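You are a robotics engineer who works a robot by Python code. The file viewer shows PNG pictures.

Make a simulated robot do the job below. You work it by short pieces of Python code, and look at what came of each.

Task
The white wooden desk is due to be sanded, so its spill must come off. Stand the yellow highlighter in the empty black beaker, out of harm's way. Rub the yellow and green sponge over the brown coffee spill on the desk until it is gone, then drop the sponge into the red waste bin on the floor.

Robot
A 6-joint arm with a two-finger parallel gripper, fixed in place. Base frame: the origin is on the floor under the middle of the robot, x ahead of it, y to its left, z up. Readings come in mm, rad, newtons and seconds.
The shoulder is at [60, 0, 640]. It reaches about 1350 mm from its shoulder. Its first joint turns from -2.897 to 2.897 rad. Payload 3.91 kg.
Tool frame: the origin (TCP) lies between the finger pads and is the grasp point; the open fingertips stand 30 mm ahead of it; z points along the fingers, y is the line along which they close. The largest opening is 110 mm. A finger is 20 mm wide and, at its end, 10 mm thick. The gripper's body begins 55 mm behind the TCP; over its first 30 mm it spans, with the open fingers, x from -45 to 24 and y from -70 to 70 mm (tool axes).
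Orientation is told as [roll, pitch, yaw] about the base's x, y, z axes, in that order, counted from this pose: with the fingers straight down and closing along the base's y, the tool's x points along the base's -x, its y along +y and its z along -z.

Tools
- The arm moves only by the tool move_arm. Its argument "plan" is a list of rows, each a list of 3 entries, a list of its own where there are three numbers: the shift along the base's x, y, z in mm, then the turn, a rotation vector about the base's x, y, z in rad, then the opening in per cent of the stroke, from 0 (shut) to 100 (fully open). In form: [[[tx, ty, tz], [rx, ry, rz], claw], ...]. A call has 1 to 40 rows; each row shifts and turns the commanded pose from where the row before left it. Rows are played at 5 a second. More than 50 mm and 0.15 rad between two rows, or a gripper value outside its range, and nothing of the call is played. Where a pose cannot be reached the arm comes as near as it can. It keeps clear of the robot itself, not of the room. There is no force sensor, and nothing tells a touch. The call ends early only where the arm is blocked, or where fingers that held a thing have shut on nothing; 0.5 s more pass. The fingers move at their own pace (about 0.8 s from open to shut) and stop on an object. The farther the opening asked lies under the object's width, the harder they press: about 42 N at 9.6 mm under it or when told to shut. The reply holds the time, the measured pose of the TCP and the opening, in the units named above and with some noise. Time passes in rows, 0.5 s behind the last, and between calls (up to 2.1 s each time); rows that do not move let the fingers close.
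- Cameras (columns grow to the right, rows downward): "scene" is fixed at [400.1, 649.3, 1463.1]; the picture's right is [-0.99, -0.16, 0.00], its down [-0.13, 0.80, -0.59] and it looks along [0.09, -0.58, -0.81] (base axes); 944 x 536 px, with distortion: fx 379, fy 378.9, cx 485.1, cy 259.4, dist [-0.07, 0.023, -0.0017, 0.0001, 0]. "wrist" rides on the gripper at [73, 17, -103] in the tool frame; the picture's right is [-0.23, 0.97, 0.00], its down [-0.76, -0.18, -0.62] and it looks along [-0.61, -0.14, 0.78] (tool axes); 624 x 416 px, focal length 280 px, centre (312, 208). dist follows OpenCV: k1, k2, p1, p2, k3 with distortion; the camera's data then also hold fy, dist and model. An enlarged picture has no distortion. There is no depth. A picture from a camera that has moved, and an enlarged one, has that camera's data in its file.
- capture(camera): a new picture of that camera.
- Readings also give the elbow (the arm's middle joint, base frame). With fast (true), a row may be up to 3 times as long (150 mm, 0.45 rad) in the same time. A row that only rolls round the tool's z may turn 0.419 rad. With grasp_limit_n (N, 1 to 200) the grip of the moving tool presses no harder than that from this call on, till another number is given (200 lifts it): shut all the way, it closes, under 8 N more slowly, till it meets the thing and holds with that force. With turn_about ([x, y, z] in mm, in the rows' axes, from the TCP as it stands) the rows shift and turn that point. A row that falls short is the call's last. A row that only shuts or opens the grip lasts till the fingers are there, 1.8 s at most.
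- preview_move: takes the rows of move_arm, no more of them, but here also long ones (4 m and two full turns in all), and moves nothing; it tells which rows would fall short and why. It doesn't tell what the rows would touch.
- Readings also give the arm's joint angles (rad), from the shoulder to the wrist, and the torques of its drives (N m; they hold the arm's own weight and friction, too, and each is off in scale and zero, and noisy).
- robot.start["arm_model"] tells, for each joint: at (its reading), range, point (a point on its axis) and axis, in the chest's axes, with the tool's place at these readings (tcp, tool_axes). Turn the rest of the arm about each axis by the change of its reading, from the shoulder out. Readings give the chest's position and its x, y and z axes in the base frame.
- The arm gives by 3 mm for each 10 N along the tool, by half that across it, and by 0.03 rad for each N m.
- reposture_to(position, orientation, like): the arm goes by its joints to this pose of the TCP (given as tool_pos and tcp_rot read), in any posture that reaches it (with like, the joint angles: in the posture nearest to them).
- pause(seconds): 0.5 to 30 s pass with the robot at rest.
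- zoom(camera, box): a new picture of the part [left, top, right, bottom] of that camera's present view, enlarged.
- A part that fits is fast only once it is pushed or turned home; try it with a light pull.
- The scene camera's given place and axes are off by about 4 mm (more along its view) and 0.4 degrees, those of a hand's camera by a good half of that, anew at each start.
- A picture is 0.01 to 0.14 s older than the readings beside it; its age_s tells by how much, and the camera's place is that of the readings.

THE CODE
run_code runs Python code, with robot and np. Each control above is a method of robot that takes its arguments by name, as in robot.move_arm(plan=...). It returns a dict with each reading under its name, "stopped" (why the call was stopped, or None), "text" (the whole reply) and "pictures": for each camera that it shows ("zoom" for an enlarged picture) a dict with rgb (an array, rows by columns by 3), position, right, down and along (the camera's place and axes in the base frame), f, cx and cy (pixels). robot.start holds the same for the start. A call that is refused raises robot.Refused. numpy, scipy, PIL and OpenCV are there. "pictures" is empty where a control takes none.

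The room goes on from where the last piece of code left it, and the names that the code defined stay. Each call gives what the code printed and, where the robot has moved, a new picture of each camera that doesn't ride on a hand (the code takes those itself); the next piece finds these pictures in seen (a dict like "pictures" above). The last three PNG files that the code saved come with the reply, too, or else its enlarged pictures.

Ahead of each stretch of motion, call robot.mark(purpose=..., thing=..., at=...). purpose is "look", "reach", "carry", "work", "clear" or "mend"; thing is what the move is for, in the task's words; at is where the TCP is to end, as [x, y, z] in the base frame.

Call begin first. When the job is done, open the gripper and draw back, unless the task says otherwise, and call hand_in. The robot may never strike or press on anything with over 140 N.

Request:
begin()

```text
The code runs in /workdir/runs/start0.
time: 0.0
tool_pos: [591.2, 211.9, 1152.6]
tcp_rot: [0.001, 0.001, 0.001]
finger_gap: 109.9
joint angles: [-0.38, -0.019, 0.0, 1.445, 0.0, 1.714, 0.38]
joint torques: [-0.28, -24.38, -0.13, -20.33, -0.02, -0.06, -0.07]
elbow: [91.5, 11.6, 1236.1]
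chest position: [61.5, 0.7, 638.6]
chest axes: [[1.0, 0.0002, -0.0027], [-0.0002, 1.0, -0.0007], [0.0027, 0.0007, 1.0]]
at 0 s; pictures: scene
```

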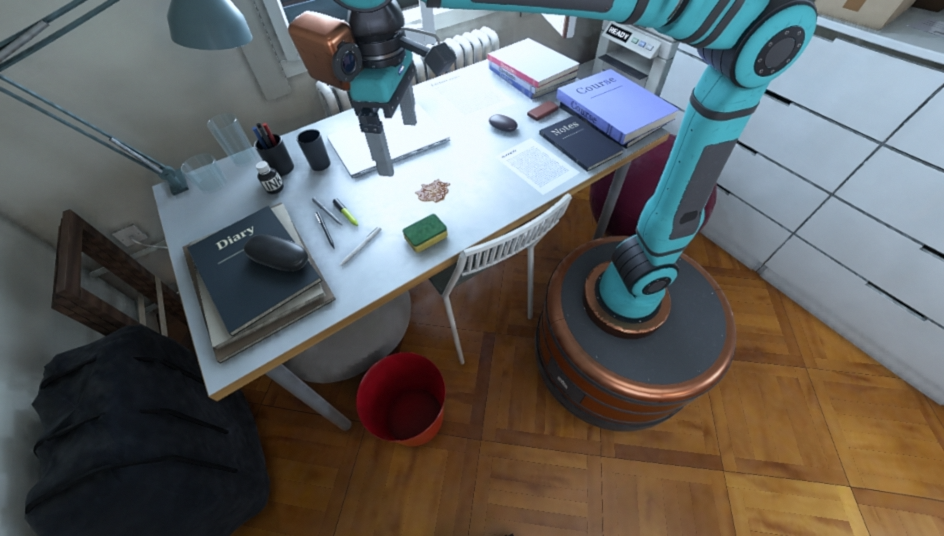

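```python
from PIL import Image
print({k:v for k,v in robot.start.items() if k!='pictures'})
s=robot.start['pictures']['scene']; print({k:v for k,v in s.items() if k!='rgb'})
w=robot.capture(camera='wrist'); w0=w['pictures']['wrist']; print({k:v for k,v in w0.items() if k!='rgb'})
Image.fromarray(w0['rgb']).resize((1248,832),Image.LANCZOS).save('w0.png')
z1=robot.zoom(camera='scene',box=[230,100,470,280])['pictures']['zoom']; print({k:v for k,v in z1.items() if k!='rgb'}, z1['rgb'].shape)
Image.fromarray(z1['rgb']).save('z1.png')
```

```text
{'stopped': None, 'text': 'time: 0.0\ntool_pos: [591.2, 211.9, 1152.6]\ntcp_rot: [0.001, 0.001, 0.001]\nfinger_gap: 109.9\njoint angles: [-0.38, -0.019, 0.0, 1.445, 0.0, 1.714, 0.38]\njoint torques: [-0.28, -24.38, -0.13, -20.33, -0.02, -0.06, -0.07]\nelbow: [91.5, 11.6, 1236.1]\nchest position: [61.5, 0.7, 638.6]\nchest axes: [[1.0, 0.0002, -0.0027], [-0.0002, 1.0, -0.0007], [0.0027, 0.0007, 1.0]]', 'time': 0.0, 'tool_pos': [591.2, 211.9, 1152.6], 'tcp_rot': [0.001, 0.001, 0.001], 'finger_gap': 109.9, 'joint angles': [-0.38, -0.019, 0.0, 1.445, 0.0, 1.714, 0.38], 'joint torques': [-0.28, -24.38, -0.13, -20.33, -0.02, -0.06, -0.07], 'elbow': [91.5, 11.6, 1236.1], 'chest position': [61.5, 0.7, 638.6], 'chest axes': [[1.0, 0.0002, -0.0027], [-0.0002, 1.0, -0.0007], [0.0027, 0.0007, 1.0]], 'arm_model': {'at': [-0.38066, -0.01972, 0.0, 1.44426, -0.00052, 1.71479, 0.38066], 'range': [[-2.86234, 2.86234], [-1.46608, 2.05949], [0.0, 0.0], [0.03491, 2.56563], [-2.86234, 2.86234], [-2.00713, 2.00713], [-3.00197, 3.00197]], 'point': [[-1.3, -0.4, -149.3], [-1.8, -0.5, 0.7], [-5.5, -1.9, 178.5], [28.7, 12.0, 594.4], [183.1, 73.8, 666.1], [524.7, 210.5, 721.3], [525.1, 210.6, 651.3]], 'axis': [[0.0027, 0.0007, -1.0], [-0.3715, 0.9284, -0.0003],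 [0.0, 0.0, 0.0], [-0.3715, 0.9284, -0.0003], [0.9181, 0.3674, 0.1484], [-0.3714, 0.9285, -0.0009], [0.005, 0.001, -1.0]], 'slides': [False, False, False, False, False, False, False], 'tcp': [525.8, 210.7, 516.3], 'tool_axes': [[-1.0, 0.0001, -0.005], [0.0001, 1.0, 0.001], [0.005, 0.001, -1.0]]}}
{'position': array([ 400.1,  649.3, 1463.1]), 'right': array([-0.9875, -0.1578,  0.    ]), 'down': array([-0.1275,  0.798 , -0.589 ]), 'along': array([ 0.0929, -0.5816, -0.8082]), 'f': 379.0, 'cx': 485.1, 'cy': 259.4, 'fy': 378.9, 'dist': array([-0.07  ,  0.023 , -0.0017,  0.0001,  0.    ]), 'model': 'radial', 'age_s': 0.09}
{'position': array([ 519.9,  229.5, 1253.7]), 'right': array([2.268e-01, 9.740e-01, 1.000e-04]), 'down': array([ 0.7625, -0.1777,  0.6221]), 'along': array([ 0.6059, -0.141 , -0.7829]), 'f': 280.5, 'cx': 312.0, 'cy': 208.0, 'age_s': 0.023}
{'position': array([ 400.1,  649.3, 1463.1]), 'right': array([-0.9875, -0.1578,  0.    ]), 'down': array([-0.1275,  0.798 , -0.589 ]), 'along': array([ 0.0929, -0.5816, -0.8082]), 'f': 1089.4, 'cx': 873.8, 'cy': 473.8, 'age_s': 0.09} (536, 944, 3)
at 0 s; pictures: w0.png, z1.png
```

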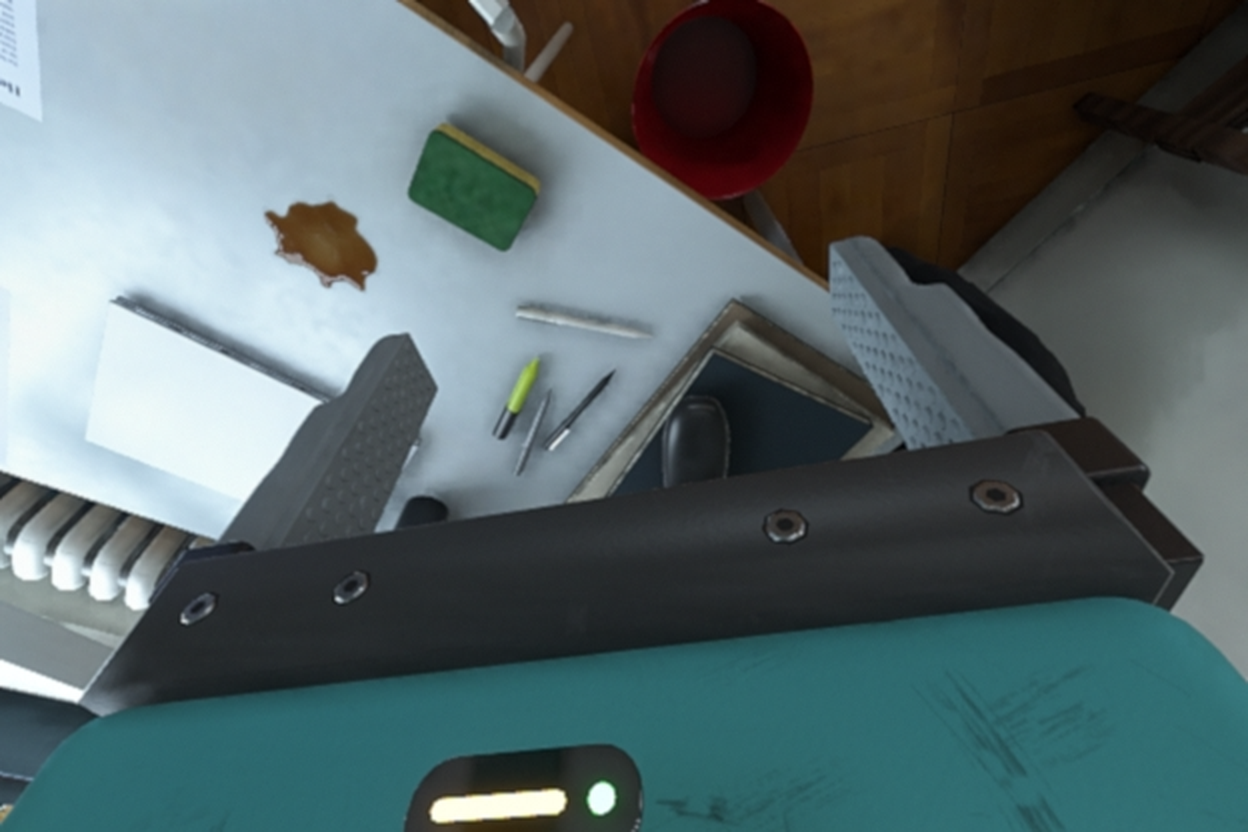

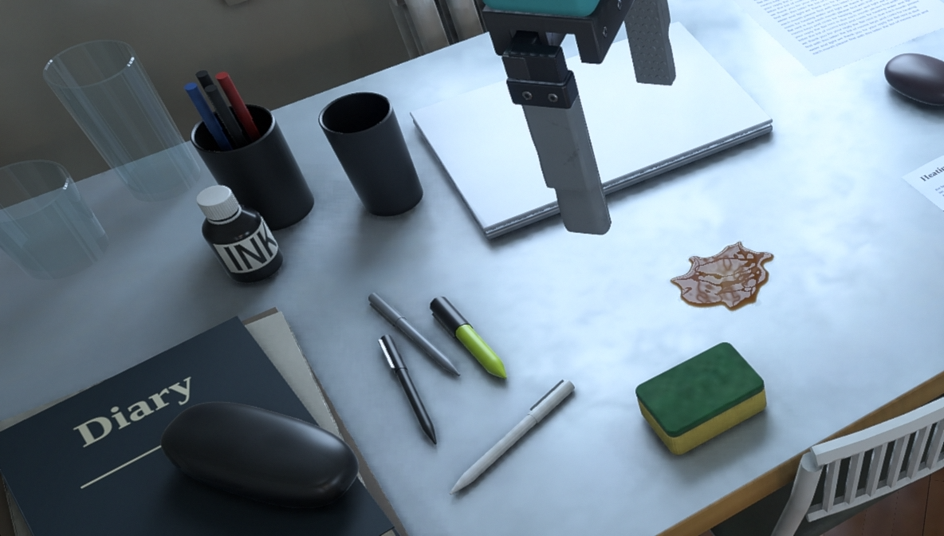

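```python
def Z(cam,box,name=None):
    p=robot.zoom(camera=cam,box=box)['pictures']['zoom']
    if name: Image.fromarray(p['rgb']).save(name+'.png')
    print(name,p['rgb'].shape,p['f'],p['cx'],p['cy'],p['position'])
    return p
sA=Z('scene',[295,185,400,270],'sA')
wA=Z('wrist',[225,140,345,245],'wA')
sB=Z('scene',[250,110,360,185],'sB')
```

```text
sA (536, 944, 3) 2346.6 1335.9 468.0 [ 400.1  649.3 1463.1]
wA (416, 624, 3) 1111.3 419.0 269.4 [ 519.9  229.5 1253.7]
sB (536, 944, 3) 2575.0 1725.6 1045.7 [ 400.1  649.3 1463.1]
at 0 s; pictures: sA.png, wA.png, sB.png
```

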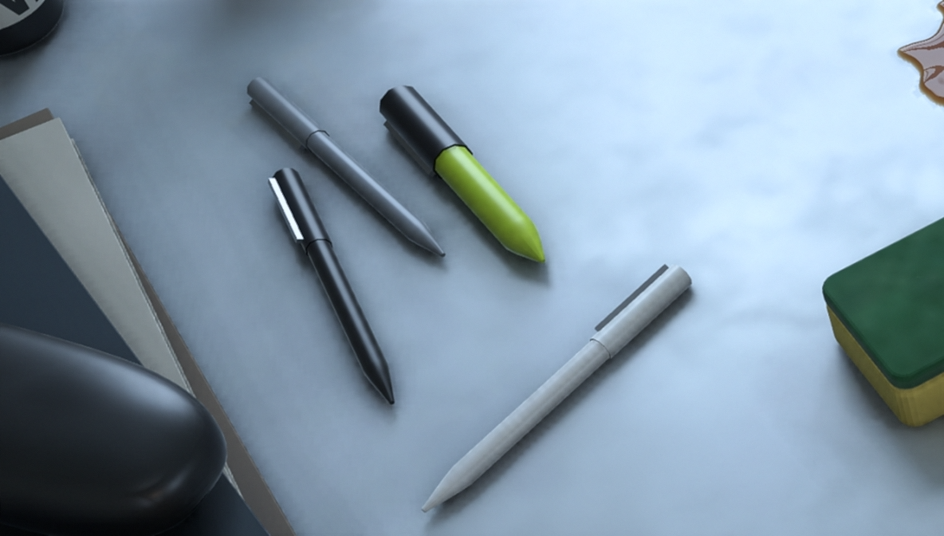

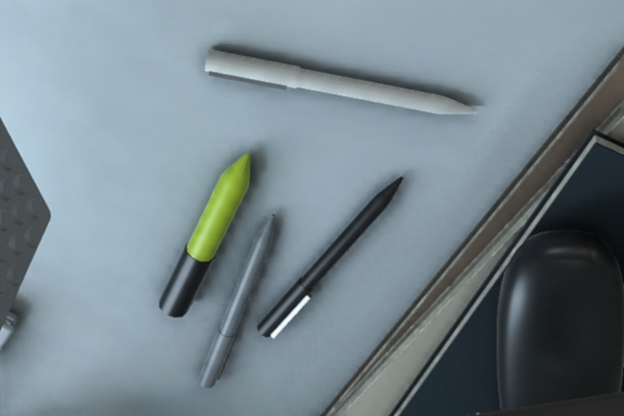

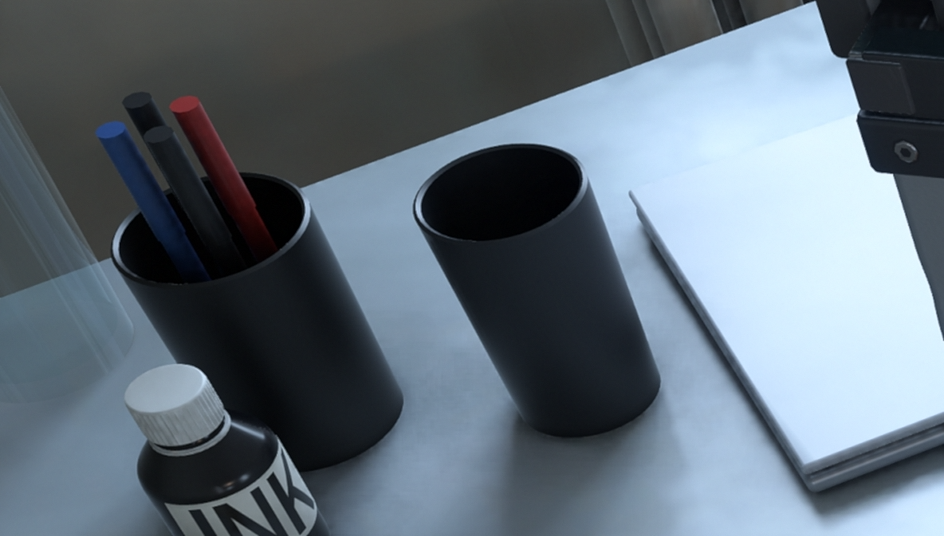

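```python
sC=Z('scene',[370,170,490,260],'sC')
wC=Z('wrist',[120,45,290,160],'wC')
sD=Z('scene',[300,320,520,460],'sD')
```

```text
sC (536, 944, 3) 2235.0 799.9 531.5 [ 400.1  649.3 1463.1]
wC (416, 624, 3) 1014.7 699.1 589.6 [ 519.9  229.5 1253.7]
sD (536, 944, 3) 1378.4 755.5 -221.2 [ 400.1  649.3 1463.1]
at 0 s; pictures: sC.png, wC.png, sD.png
```

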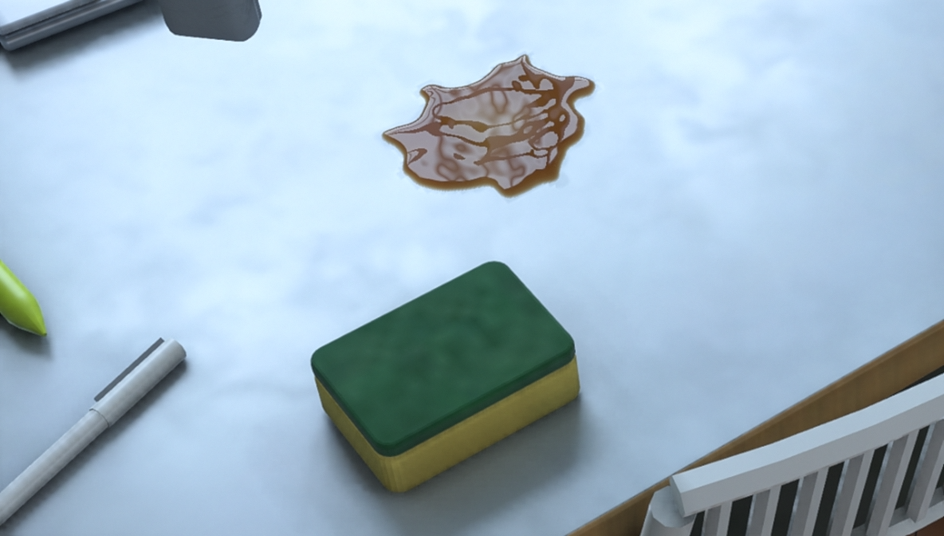

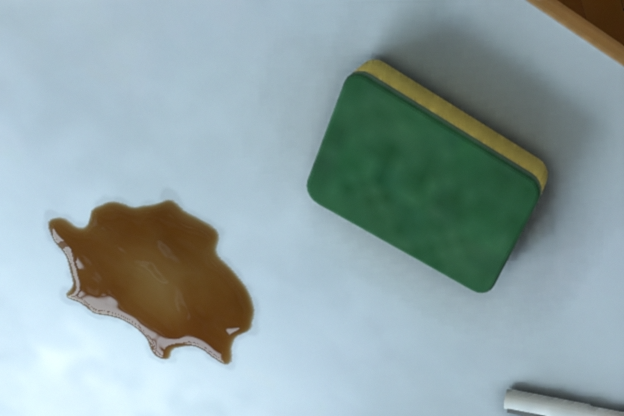

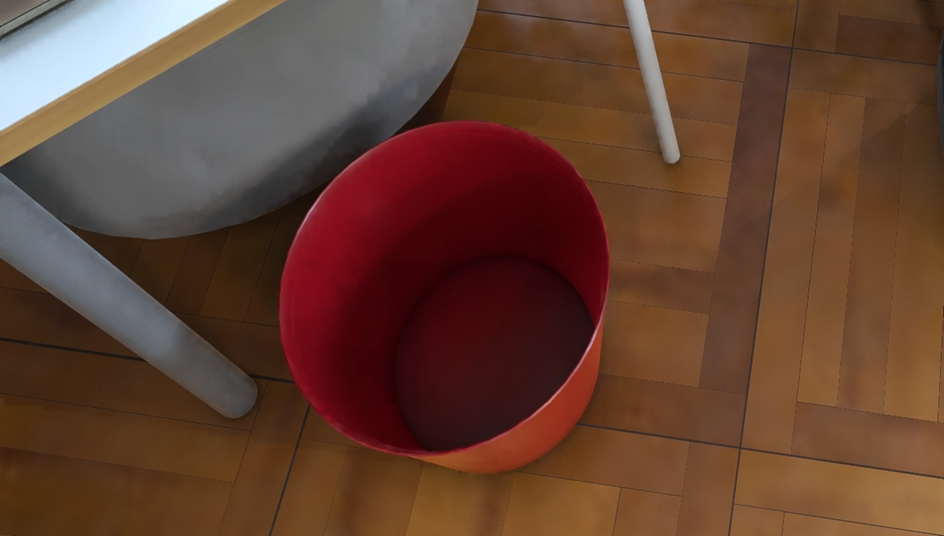

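```python
np.set_printoptions(precision=1,suppress=True)
def ray(p,uv):
    d=p['along']+p['right']*(uv[0]-p['cx'])/p['f']+p['down']*(uv[1]-p['cy'])/p['f']
    return np.array(p['position'],float),d/np.linalg.norm(d)
def onz(p,uv,z):
    o,d=ray(p,uv); return o+d*(z-o[2])/d[2]
def tri(*obs):
    A=np.zeros((3,3));b=np.zeros(3)
    for p,uv in obs:
        o,d=ray(p,uv);M=np.eye(3)-np.outer(d,d);A+=M;b+=M@o
    x=np.linalg.solve(A,b)
    return x,[round(float(np.linalg.norm(np.cross(x-ray(p,uv)[0],ray(p,uv)[1]))),1) for p,uv in obs]
def proj(p,X):
    d=np.array(X,float)-p['position']; z=d@p['along']
    return np.stack([p['cx']+p['f']*(d@p['right'])/z,p['cy']+p['f']*(d@p['down'])/z],-1)
pairs={'hl tip':((sA,(544,261)),(wA,(248,153))),
'hl cap':((sA,(394,97)),(wA,(171,311))),
'hl joint':((sA,(453,160)),(wA,(199,254))),
'grey tip':((sA,(444,255)),(wA,(274,214))),
'grey end':((sA,(255,85)),(wA,(207,385))),
'black tip':((sA,(392,403)),(wA,(402,177))),
'black end':((sA,(283,175)),(wA,(263,331))),
'white tip':((sA,(423,510)),(wA,(477,112))),
'white end':((sA,(683,276)),(wA,(208,60))),
'spill a':((sC,(384,135)),(wC,(228,363))),
'spill b':((sC,(426,88)),(wC,(163,358))),
'spill c':((sC,(525,55)),(wC,(68,295))),
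'spill d':((sC,(593,83)),(wC,(52,221))),
'spill e':((sC,(509,196)),(wC,(171,201))),
'sp1':((sC,(312,359)),(wC,(486,291))),
'sp2':((sC,(496,262)),(wC,(308,191))),
'sp3':((sC,(574,345)),(wC,(353,74))),
'sp4':((sC,(387,447)),(wC,(539,186))),
}
for k,v in pairs.items(): print(k,*tri(*v))
```

```text
hl tip [833.1  56.  713.6] [0.4, 0.4]
hl cap [940.3 -33.5 705.8] [0.6, 0.6]
hl joint [897.9   1.6 708.6] [0.9, 0.9]
grey tip [879.2  56.4 710. ] [0.3, 0.3]
grey end [1009.1  -34.   703.5] [2.0, 2.0]
black tip [867.4 138.4 714.6] [0.6, 0.6]
black end [970.4  19.1 705.3] [0.8, 0.8]
white tip [831.9 189.7 719.5] [0.5, 0.5]
white end [773.1  53.4 711.8] [0.7, 0.7]
spill a [ 721.5 -103.   699.8] [3.0, 3.0]
spill b [ 710.  -138.9  699.4] [3.0, 3.0]
spill c [ 663.4 -165.1  705.1] [5.0, 5.0]
spill d [ 623.2 -141.7  714.2] [5.1, 5.1]
spill e [641.2 -80.3 698. ] [15.8, 15.8]
sp1 [698.7  74.4 742.6] [2.0, 2.0]
sp2 [632.4   9.1 744.8] [4.1, 4.1]
sp3 [587.7  55.2 750.8] [3.3, 3.3]
sp4 [652.5 120.1 749.3] [2.0, 2.0]
at 0 s; pictures: none, as the robot has not moved
```

```python
sG=Z('scene',[270,0,480,185],'sG')
wD=Z('wrist',[220,0,440,140],'wD')
wE=Z('wrist',[0,120,240,290],'wE')
```

```text
sG (536, 944, 3) 1039.3 786.5 740.1 [ 400.1  649.3 1463.1]
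wD (416, 624, 3) 795.6 260.9 590.0 [ 519.9  229.5 1253.7]
wE (416, 624, 3) 686.4 763.5 215.3 [ 519.9  229.5 1253.7]
at 0 s; pictures: sG.png, wD.png, wE.png
```

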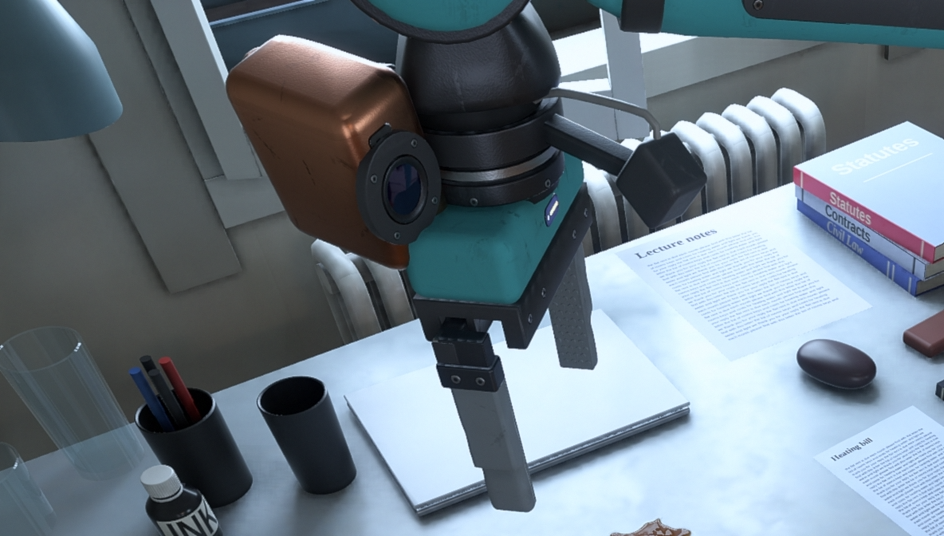

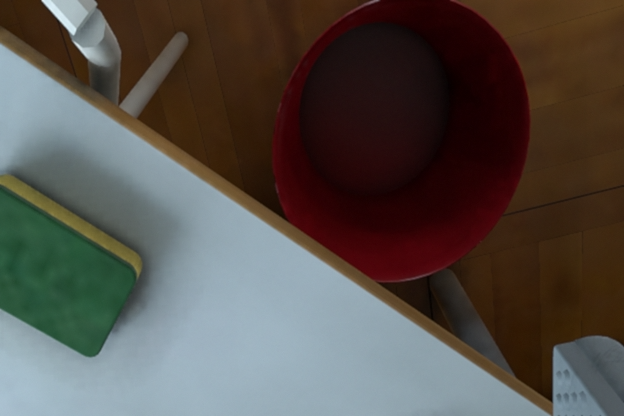

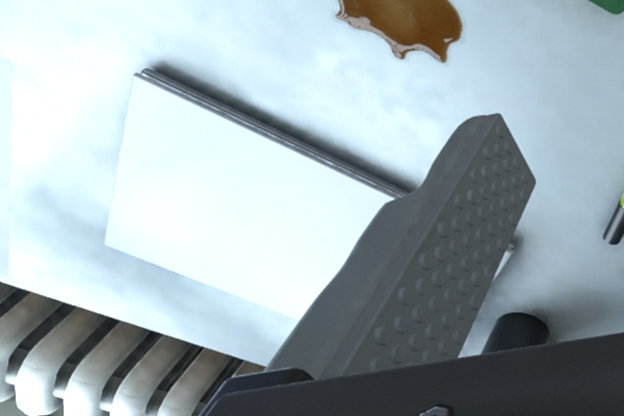

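```python
sS=Z('scene',[390,165,480,216],'sS')
wS=Z('wrist',[115,92,205,152],'wS')
def up(p,name,k=2):
    im=Image.fromarray(p['rgb']); im.resize((im.width*k,im.height*k),Image.LANCZOS).save(name+'.png')
up(wS,'wS')
```

```text
sS (536, 944, 3) 3928.4 995.3 985.5 [ 400.1  649.3 1463.1]
wS (416, 624, 3) 1944.8 1365.9 804.3 [ 519.9  229.5 1253.7]
at 0 s; pictures: sS.png, wS.png
```

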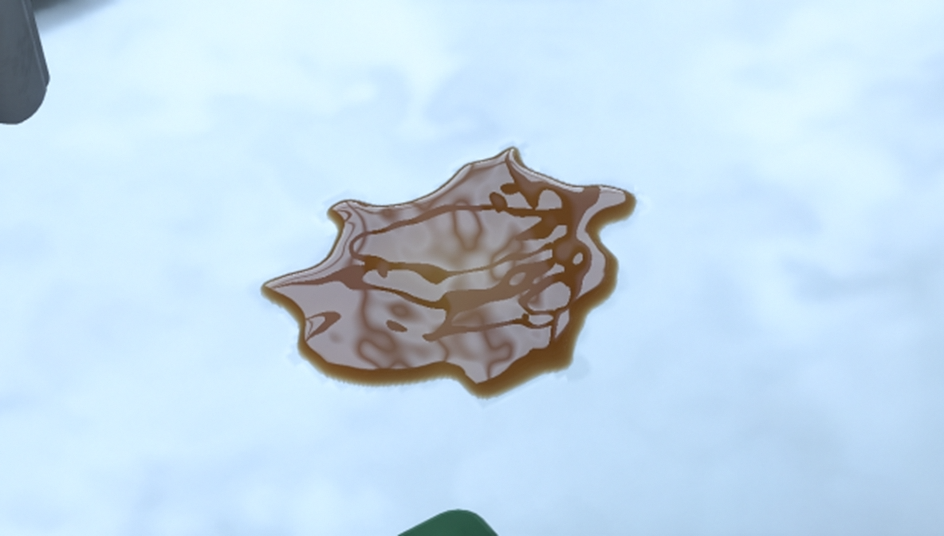

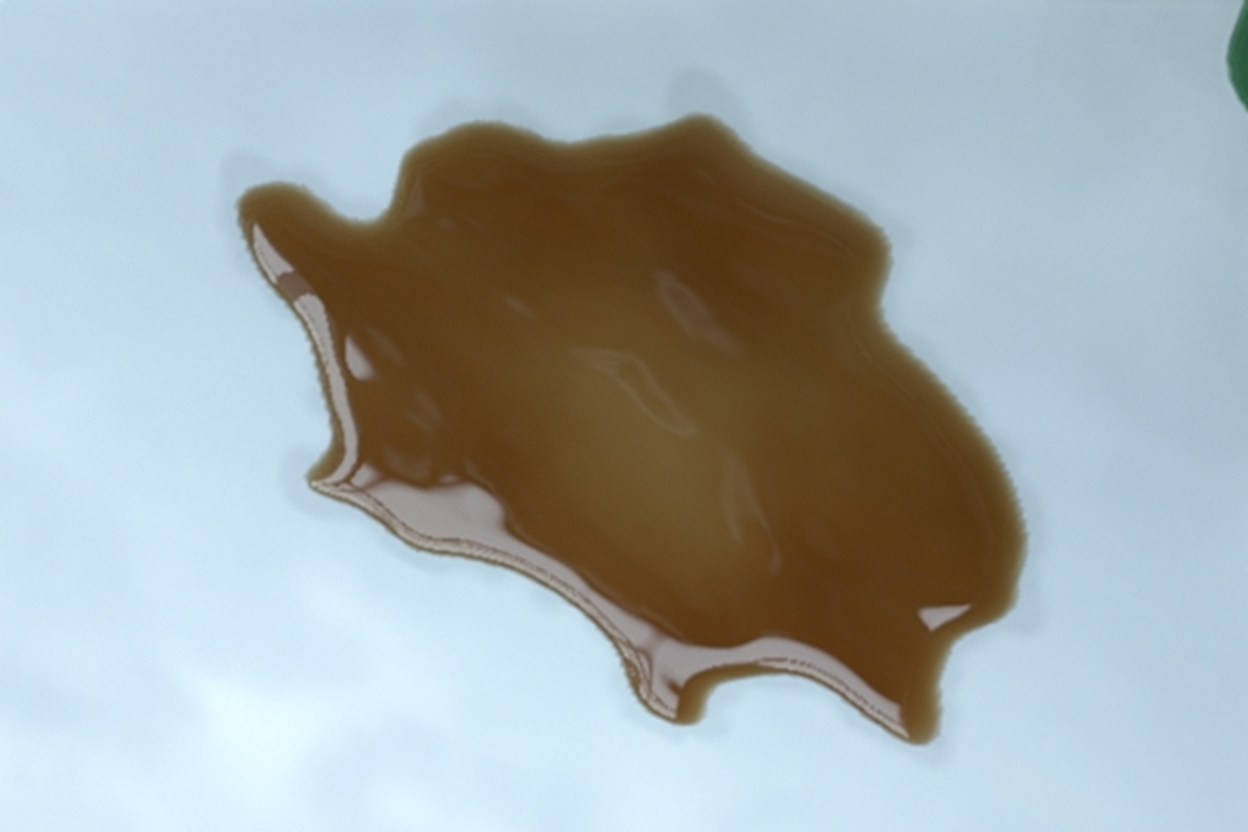

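```python
sH=Z('scene',[190,240,400,400],'sH')
wH=Z('wrist',[335,110,475,235],'wH'); up(wH,'wH')
wP=Z('wrist',[0,20,150,170],'wP'); up(wP,'wP')
```

```text
sH (536, 944, 3) 1214.1 1102.8 62.9 [ 400.1  649.3 1463.1]
wH (416, 624, 3) 933.5 2.5 326.1 [ 519.9  229.5 1253.7]
wP (416, 624, 3) 777.9 865.3 521.4 [ 519.9  229.5 1253.7]
at 0 s; pictures: sH.png, wH.png, wP.png
```

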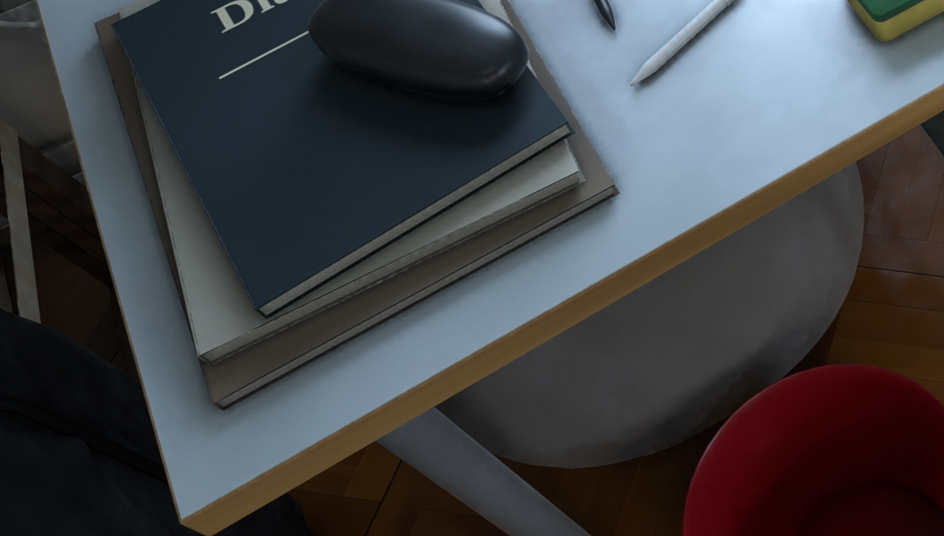

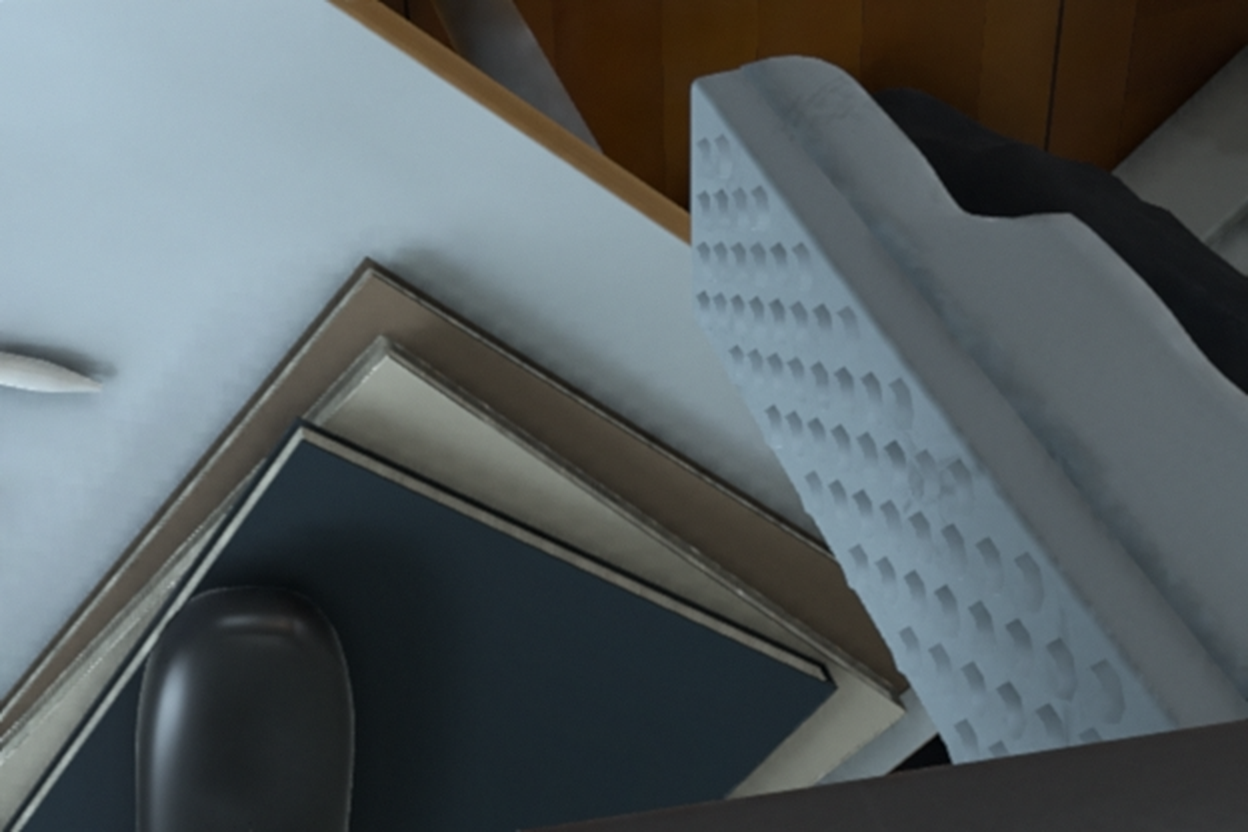

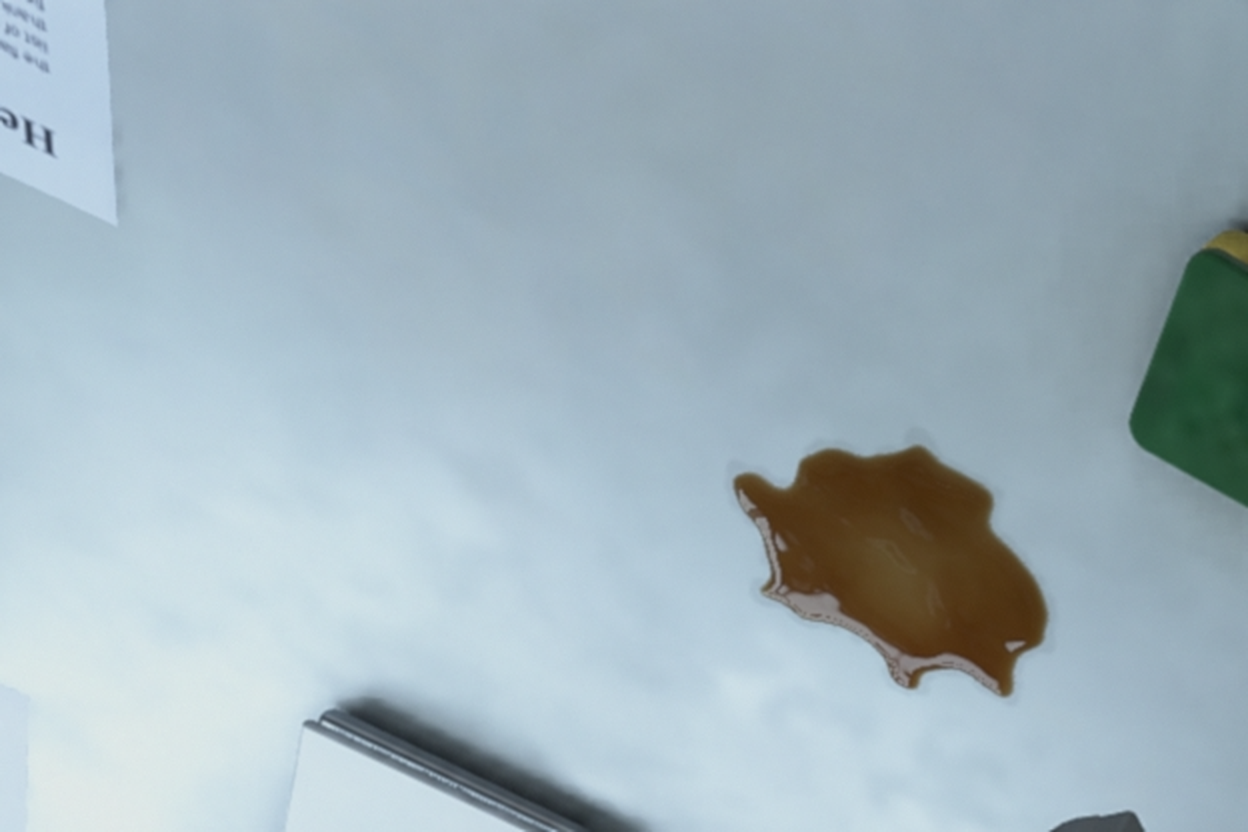

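```python
from scipy.spatial.transform import Rotation as Ro
from scipy.optimize import least_squares
def h(u,v): return ((u+.5)/2-.5,(v+.5)/2-.5)
def iswr(p): return np.linalg.norm(p['position']-s['position'])>1
def corr(p,c):
    R=np.stack([p['right'],p['down'],p['along']],1); d=c[6:12] if iswr(p) else c[:6]
    R2=R@Ro.from_rotvec(d[3:]).as_matrix(); q=dict(p); q['position']=p['position']+R@d[:3]
    q['right'],q['down'],q['along']=R2.T; return q
PT={k:dict(obs=list(v),dz=None) for k,v in pairs.items() if k in('hl tip','grey tip','black tip','white tip')}
def add(k,*obs,dz=None,z=None): PT[k]=dict(obs=list(obs),dz=dz,z=z)
add('sa',(sS,(261,289)),(wS,h(928,743)),dz=0.5)
add('sb',(sS,(331,206)),(wS,h(683,724)),dz=0.5)
add('sc',(sS,(514,147)),(wS,h(308,480)),dz=0.5)
add('sd',(sS,(636,199)),(wS,h(243,192)),dz=0.5)
add('se',(sS,(484,398)),(wS,h(886,238)),dz=0.5)
add('sf',(sS,(570,366)),(wS,h(702,114)),dz=0.5)
add('sg',(sS,(600,231)),(wS,h(372,222)),dz=0.5)
add('paper',(sG,(814,458)),(wP,h(118,225)),dz=0.5)
add('paper2',(sG,(730,361)),(wP,h(28,696)),dz=0.5)
add('book',(sH,(619,194)),(wH,h(367,257)),dz=0.5)
add('diary1',(sH,(568,122)),(wH,h(303,440)))
add('diary2',(sH,(257,310)),(wH,h(836,686)))
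add('book2',(sH,(198,357)),(wH,h(903,711)))
add('lap1',(sG,(689,404)),(wP,h(305,725)))
add('lap2',(sG,(597,310)),(wE,(105,243)))
add('foot',(sD,(671,157)),(wD,(181,39)),z=4)
for k,v in PT.items(): print(k,*tri(*v['obs']))
def BA(PT,fixed=[],verbose=True):
    keys=list(PT); X0=np.array([tri(*PT[k]['obs'])[0] for k in keys])
    def res(x):
        c=x[:12];zd=x[12];X=x[13:].reshape(-1,3);r=list(c/np.array([3,3,5,.005,.005,.005,2,2,3,.004,.004,.004]))
        for k,P in zip(keys,X):
            for p,uv in PT[k]['obs']:
                r+=list((proj(corr(p,c),P)-uv)/max(1.0,p['f']*0.001))
            if PT[k].get('dz') is not None: r.append((P[2]-zd-PT[k]['dz'])/0.5)
            if PT[k].get('z') is not None: r.append((P[2]-PT[k]['z'])/4)
        for p,uv,P,sg in fixed: r+=list((proj(corr(p,c),P)-uv)/sg)
        return np.array(r)
    o=least_squares(res,np.r_[np.zeros(12),705,X0.ravel()],x_scale='jac',loss='soft_l1',f_scale=2)
    cov=np.linalg.inv(o.jac.T@o.jac)
    c=o.x[:12];print('cost',o.cost,'zd',o.x[12],'+-',cov[12,12]**.5,'scene',c[:3],c[3:6]*1000,'wrist',c[6:9],c[9:]*1000)
    if verbose:
        for k,P in zip(keys,o.x[13:].reshape(-1,3)): print(k,P,[proj(corr(p,c),P)-uv for p,uv in PT[k]['obs']])
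        for p,uv,P,sg in fixed: print('fix',proj(corr(p,c),P)-uv)
    return c,o.x[12]
cal,zd=BA(PT)
T=np.array(robot.start['tool_pos'])
for dy in(-55,55,65):
  for dx in(-10,10):
    P=T+[dx,dy,-30]; print(dx,dy,proj(z1,P),proj(corr(z1,cal),P),proj(w0,P)*2,proj(corr(w0,cal),P)*2)
```

```text
hl tip [833.1  56.  713.6] [0.4, 0.4]
grey tip [879.2  56.4 710. ] [0.3, 0.3]
black tip [867.4 138.4 714.6] [0.6, 0.6]
white tip [831.9 189.7 719.5] [0.5, 0.5]
sa [ 722.4 -103.4  699.1] [3.2, 3.2]
sb [ 710.9 -137.6  700.4] [3.7, 3.7]
sc [ 663.4 -166.5  704.1] [4.9, 4.9]
sd [ 623.  -145.2  710.4] [5.0, 5.0]
se [648.1 -63.3 709.6] [3.7, 3.7]
sf [627.4 -78.2 710.5] [4.3, 4.3]
sg [ 630.4 -130.4  710.7] [4.6, 4.6]
paper [ 510.3 -261.   732.8] [6.1, 6.1]
paper2 [ 628.7 -405.5  745.4] [8.3, 8.3]
book [805.  279.4 717.9] [0.8, 0.8]
diary1 [841.6 249.6 756.9] [1.1, 1.1]
diary2 [976.  414.  760.2] [3.3, 3.3]
book2 [1007.8  443.6  744.4] [3.6, 3.6]
lap1 [ 672.  -366.8  705.6] [7.4, 7.4]
lap2 [ 920.7 -784.6  545.1] [8.2, 8.2]
foot [579.6 108.4 -21.6] [1.9, 1.9]
cost 6.837618784146472 zd 734.6246557797035 +- 4.141148056510394 scene [-0.6 -2.3 -2.1] [3.7 5.5 8.9] wrist [ 0.4 -0.8  0.7] [ 0.3  2.5 -6.9]
hl tip [815.5  67.3 743.2] [array([-0.1, -0. ]), array([-0., -0.])]
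grey tip [858.9  68.2 740.8] [array([-0.4, -0.2]), array([-0. , -0.2])]
black tip [850.8 144.5 740.2] [array([-0.2, -0.1]), array([-0. , -0.1])]
white tip [818.5 192.8 741.7] [array([-0., -0.]), array([-0., -0.])]
sa [707.5 -80.8 735.1] [array([-0.4, -0.7]), array([ 0.1, -0.2])]
sb [ 697.  -113.9  735.1] [array([-1.3,  1.3]), array([-0.4, -0.1])]
sc [ 652.8 -144.8  735.1] [array([ 0.8, -0.1]), array([0.1, 0.1])]
sd [ 615.7 -129.5  735.1] [array([ 0.3, -0.6]), array([ 0.1, -0. ])]
se [639.8 -49.8 735.1] [array([-0.6,  0. ]), array([-0.1, -0.1])]
sf [620.  -64.9 735.1] [array([ 0.8, -1.1]), array([0.3, 0. ])]
sg [ 623.  -115.3  735.1] [array([-0.7,  0.7]), array([-0.2, -0. ])]
paper [ 508.4 -264.9  735.1] [array([-1. , -0.6]), array([ 0. , -0.5])]
paper2 [ 629.5 -427.4  735.1] [array([ 0.4, -0.1]), array([0.1, 0.1])]
book [795.1 278.8 735.2] [array([0.1, 0.5]), array([-0.2,  0.1])]
diary1 [829.2 250.3 775.7] [array([0.1, 0.1]), array([0. , 0.1])]
diary2 [961.8 410.  776.4] [array([-0.1, -0.1]), array([-0. , -0.1])]
book2 [992.8 438.9 761. ] [array([-0.1, -0.1]), array([-0. , -0.1])]
lap1 [ 661.4 -339.2  734.4] [array([ 0.2, -0. ]), array([0.1, 0.1])]
lap2 [ 822.3 -535.8  717.9] [array([1.2, 0.5]), array([0.2, 1. ])]
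foot [576.2 108.5   3.7] [array([-0. , -0.1]), array([ 0.1, -0. ])]
-10 -55 [683.3  68. ] [675.7  79.7] [411.5 334. ] [407.8 335.4]
10 -55 [646.8  64.5] [639.3  76.4] [443.1 392.9] [439.4 394.7]
-10 55 [622.9 203.4] [616.7 215.5] [833.9 243.1] [832.8 247.5]
10 55 [582.1 199. ] [576.  211.4] [833.9 315.7] [832.3 320.2]
-10 65 [616.6 217.4] [610.6 229.6] [877.1 233.7] [876.2 238.5]
10 65 [575.4 212.9] [569.5 225.4] [873.5 307.9] [872.2 312.6]
at 0 s; pictures: none, as the robot has not moved
```

```python
sF=Z('scene',[340,105,460,185],'sF')
wF=Z('wrist',[160,150,250,230],'wF'); up(wF,'wF')
```

```text
sF (536, 944, 3) 2456.8 1032.9 1018.8 [ 400.1  649.3 1463.1]
wF (416, 624, 3) 1458.6 868.4 301.6 [ 519.9  229.5 1253.7]
at 0 s; pictures: sF.png, wF.png
```

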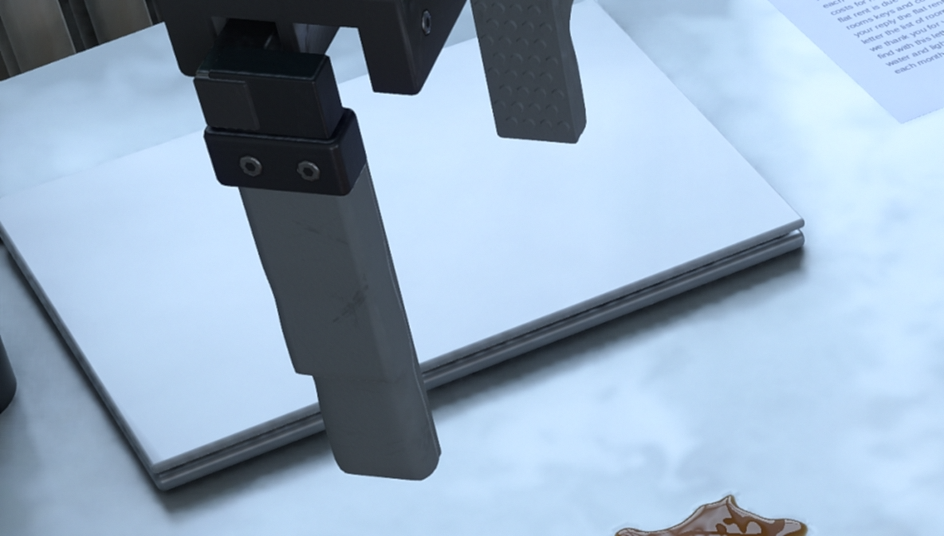

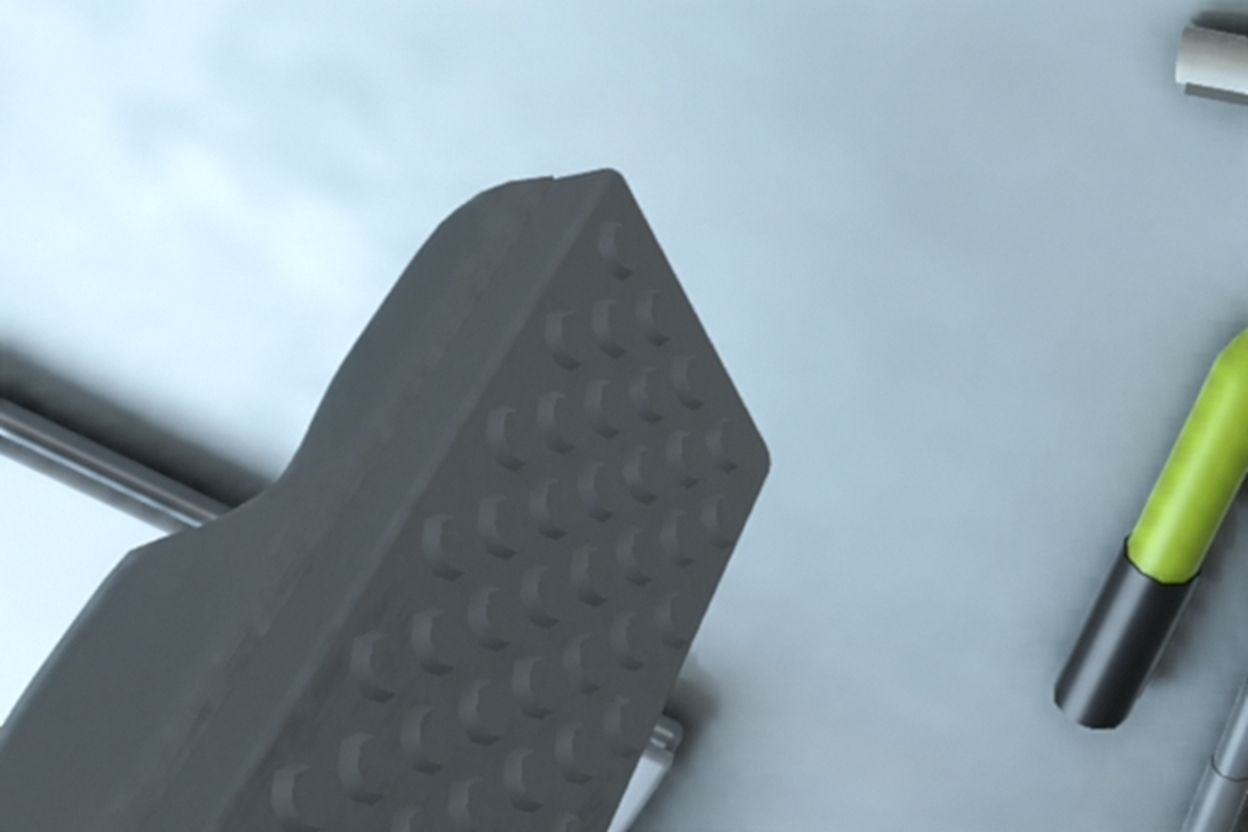

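```python
PT.pop('lap2',None)
add('lap1',(sF,(803,221)),(wP,h(305,725)))
T0=np.array(robot.start['tool_pos']); print(T0,w['tool_pos'],w['tcp_rot'])
FIX=[(sF,(537,140),T0+[0,-55,-30],5),(sF,(382,476),T0+[0,64,-29.5],6),(wF,h(697,316),T0+[0,-55,-30],9),(wH,h(693,197),T0+[0,55,-30],6)]
cal,zd=BA(PT,FIX)
C=lambda p:corr(p,cal)
for k,v in pairs.items(): print(k,*tri(*[(C(p),uv) for p,uv in v]))
def circ(P):
    P=np.array(P)[:,:2];A=np.c_[2*P,np.ones(len(P))];x=np.linalg.lstsq(A,(P**2).sum(1),rcond=None)[0];r=np.sqrt(x[2]+x[0]**2+x[1]**2)
    return x[:2],round(r,1),round(np.std(np.linalg.norm(P-x[:2],axis=1)),2)
rim=[(414,208),(425,180),(460,156),(520,143),(565,150),(587,178),(570,210),(530,233),(480,242),(435,234)]
base=[(524,418),(545,433),(575,437),(610,430),(645,410),(661,383)]
print('base',circ([onz(C(sB),u,zd) for u in base]))
for hh in(80,90,100,110,120): print(hh,circ([onz(C(sB),u,zd+hh) for u in rim]))
rim2=[(111,250),(125,217),(250,173),(290,182),(311,212),(290,250),(240,277),(180,287),(130,275)]
base2=[(305,470),(340,463),(380,440),(403,405)]
print('base2',circ([onz(C(sB),u,zd) for u in base2]))
for hh in(80,90,100,110,120): print(hh,circ([onz(C(sB),u,zd+hh) for u in rim2]))
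```

```text
Traceback (most recent call last):
  File "code10", line 4, in <module>
    T0=np.array(robot.start['tool_pos']); print(T0,w['tool_pos'],w['tcp_rot'])
                                                   ~^^^^^^^^^^^^
KeyError: 'tool_pos'
at 0 s; pictures: none, as the robot has not moved
```

```python
FIX=[(sF,(537,140),T0+[0,-55,-30],5),(sF,(382,476),T0+[0,64,-29.5],6),(wF,h(697,316),T0+[0,-55,-30],9),(wH,h(693,197),T0+[0,55,-30],6)]
cal,zd=BA(PT,FIX)
C=lambda p:corr(p,cal)
for k,v in pairs.items(): print(k,*tri(*[(C(p),uv) for p,uv in v]))
def circ(P):
    P=np.array(P)[:,:2];A=np.c_[2*P,np.ones(len(P))];x=np.linalg.lstsq(A,(P**2).sum(1),rcond=None)[0];r=np.sqrt(x[2]+x[0]**2+x[1]**2)
    return x[:2],round(r,1),round(np.std(np.linalg.norm(P-x[:2],axis=1)),2)
rim=[(414,208),(425,180),(460,156),(520,143),(565,150),(587,178),(570,210),(530,233),(480,242),(435,234)]
base=[(524,418),(545,433),(575,437),(610,430),(645,410),(661,383)]
print('base',circ([onz(C(sB),u,zd) for u in base]))
for hh in(80,90,100,110,120): print(hh,circ([onz(C(sB),u,zd+hh) for u in rim]))
rim2=[(111,250),(125,217),(250,173),(290,182),(311,212),(290,250),(240,277),(180,287),(130,275)]
base2=[(305,470),(340,463),(380,440),(403,405)]
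print('base2',circ([onz(C(sB),u,zd) for u in base2]))
for hh in(80,90,100,110,120): print(hh,circ([onz(C(sB),u,zd+hh) for u in rim2]))
```

```text
cost 7.132456167899428 zd 739.473023283901 +- 2.8950244714884428 scene [ 2.2 -5.9 -2.7] [2.3 3.2 9.8] wrist [0.8 0.5 0. ] [ 0.4  0.2 -4.5]
hl tip [814.   67.4 747.5] [array([0.1, 0.1]), array([0., 0.])]
grey tip [857.4  67.9 744.7] [array([0., 0.]), array([0., 0.])]
black tip [849.5 143.9 744.1] [array([-0.1, -0. ]), array([-0., -0.])]
white tip [817.4 192.1 745.7] [array([-0.3, -0.1]), array([-0. , -0.1])]
sa [705.9 -79.3 740. ] [array([-0.2, -0.3]), array([ 0. , -0.1])]
sb [ 695.4 -112.2  740. ] [array([-0.9,  1.8]), array([-0.4,  0. ])]
sc [ 651.3 -142.7  740. ] [array([1. , 0.5]), array([0. , 0.3])]
sd [ 614.6 -127.5  740. ] [array([-0. ,  0.1]), array([-0.,  0.])]
se [638.7 -48.3 740. ] [array([-1.5,  0.5]), array([-0.2, -0.2])]
sf [618.9 -63.3 740. ] [array([-0.1, -0.5]), array([ 0.1, -0.1])]
sg [ 621.8 -113.3  740. ] [array([-1.1,  1.3]), array([-0.3, -0. ])]
paper [ 507.5 -261.7  739.9] [array([-0.9, -0.4]), array([-0. , -0.4])]
paper2 [ 627.4 -423.6  740. ] [array([ 1.1, -0.1]), array([0.2, 0.4])]
book [793.9 277.8 739.9] [array([-0.1, -0.2]), array([ 0.1, -0.1])]
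diary1 [828.2 249.2 779.5] [array([-0.1, -0. ]), array([-0. , -0.1])]
diary2 [962.  408.3 778.8] [array([-0.2, -0.1]), array([-0. , -0.2])]
book2 [993.3 437.1 763.1] [array([-0., -0.]), array([-0., -0.])]
lap1 [ 656.3 -323.7  750.3] [array([ 0.6, -0.1]), array([0.1, 0.1])]
foot [576.7 108.    4.5] [array([0.7, 0.2]), array([0.1, 0.3])]
fix [ 1.7 -0.6]
fix [ 4.7 -2.5]
fix [3.  3.7]
fix [0.9 1.6]
hl tip [814.   67.3 747.4] [0.0, 0.0]
hl cap [910.5 -13.2 747.4] [0.1, 0.1]
hl joint [872.5  18.2 747.3] [0.6, 0.6]
grey tip [857.5  67.9 744.6] [0.0, 0.0]
grey end [975.6 -14.1 744.9] [0.4, 0.4]
black tip [849.6 143.9 743.9] [0.1, 0.1]
black end [942.   34.  743.1] [0.4, 0.4]
white tip [817.4 192.1 745.6] [0.1, 0.1]
white end [757.5  64.1 744.1] [0.5, 0.5]
spill a [705.2 -79.4 740. ] [0.3, 0.3]
spill b [ 693.7 -112.   741. ] [0.8, 0.8]
spill c [ 651.4 -141.3  741. ] [0.3, 0.3]
spill d [ 614.8 -124.4  743.3] [0.1, 0.1]
spill e [633.3 -68.4 723.9] [11.1, 11.1]
sp1 [687.8  82.7 770.3] [0.0, 0.0]
sp2 [624.4  19.3 771.1] [0.6, 0.6]
sp3 [582.4  61.2 772.2] [0.1, 0.1]
sp4 [644.9 124.7 772.5] [0.2, 0.2]
base (array([1017.4, -157.4]), np.float64(29.7), np.float64(0.13))
80 (array([1037.3, -183.6]), np.float64(34.2), np.float64(0.37))
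90 (array([1027.5, -170.8]), np.float64(33.7), np.float64(0.37))
100 (array([1017.7, -158. ]), np.float64(33.1), np.float64(0.36))
110 (array([1007.8, -145.3]), np.float64(32.6), np.float64(0.36))
120 (array([ 998. , -132.5]), np.float64(32.1), np.float64(0.35))
base2 (array([1125.5, -124.5]), np.float64(34.2), np.float64(0.22))
80 (array([1143.7, -143. ]), np.float64(38.3), np.float64(0.65))
90 (array([1132.2, -130.8]), np.float64(37.7), np.float64(0.64))
100 (array([1120.7, -118.7]), np.float64(37.1), np.float64(0.63))
110 (array([1109.3, -106.5]), np.float64(36.6), np.float64(0.62))
120 (array([1097.8,  -94.4]), np.float64(36.0), np.float64(0.61))
at 0 s; pictures: none, as the robot has not moved
```

```python
sL=Z('scene',[0,0,330,220],'sL')
sK=Z('scene',[315,190,375,232],'sK')
wK=Z('wrist',[228,170,298,230],'wK'); up(wK,'wK')
def ony(p,uv,y):
    o,d=ray(p,uv); return o+d*(y-o[1])/d[1]
for uv in[(228,80),(275,36),(292,225),(400,268),(706,175),(650,230),(672,135)]:
    print(uv,[ony(C(sG),uv,T0[1]+dy)-T0 for dy in(-30,0,30)])
```

```text
sL (536, 944, 3) 873.6 1203.7 627.4 [ 400.1  649.3 1463.1]
sK (536, 944, 3) 4746.5 2247.2 880.4 [ 400.1  649.3 1463.1]
wK (416, 624, 3) 1944.8 651.7 263.5 [ 519.9  229.5 1253.7]
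(228, 80) [array([126.6, -30. , 119. ]), array([106. ,  -0. , 131.7]), array([ 85.3,  30. , 144.5])]
(275, 36) [array([ 96.8, -30. , 137.5]), array([ 78.1,  -0. , 149.1]), array([ 59.3,  30. , 160.6])]
(292, 225) [array([123.1, -30. ,  54.6]), array([102.7,  -0. ,  71.5]), array([82.2, 30. , 88.4])]
(400, 268) [array([ 73.3, -30. ,  36.6]), array([56.1, -0. , 54.6]), array([38.9, 30. , 72.7])]
(706, 175) [array([-86.5, -30. ,  92.4]), array([-93.4,  -0. , 106.9]), array([-100.2,   30. ,  121.4])]
(650, 230) [array([-58.1, -30. ,  65.6]), array([-66.8,  -0. ,  81.8]), array([-75.5,  30. ,  98. ])]
(672, 135) [array([-72.6, -30. , 108.3]), array([-80.3,  -0. , 121.8]), array([-88.1,  30. , 135.2])]
at 0 s; pictures: sL.png, sK.png, wK.png
```

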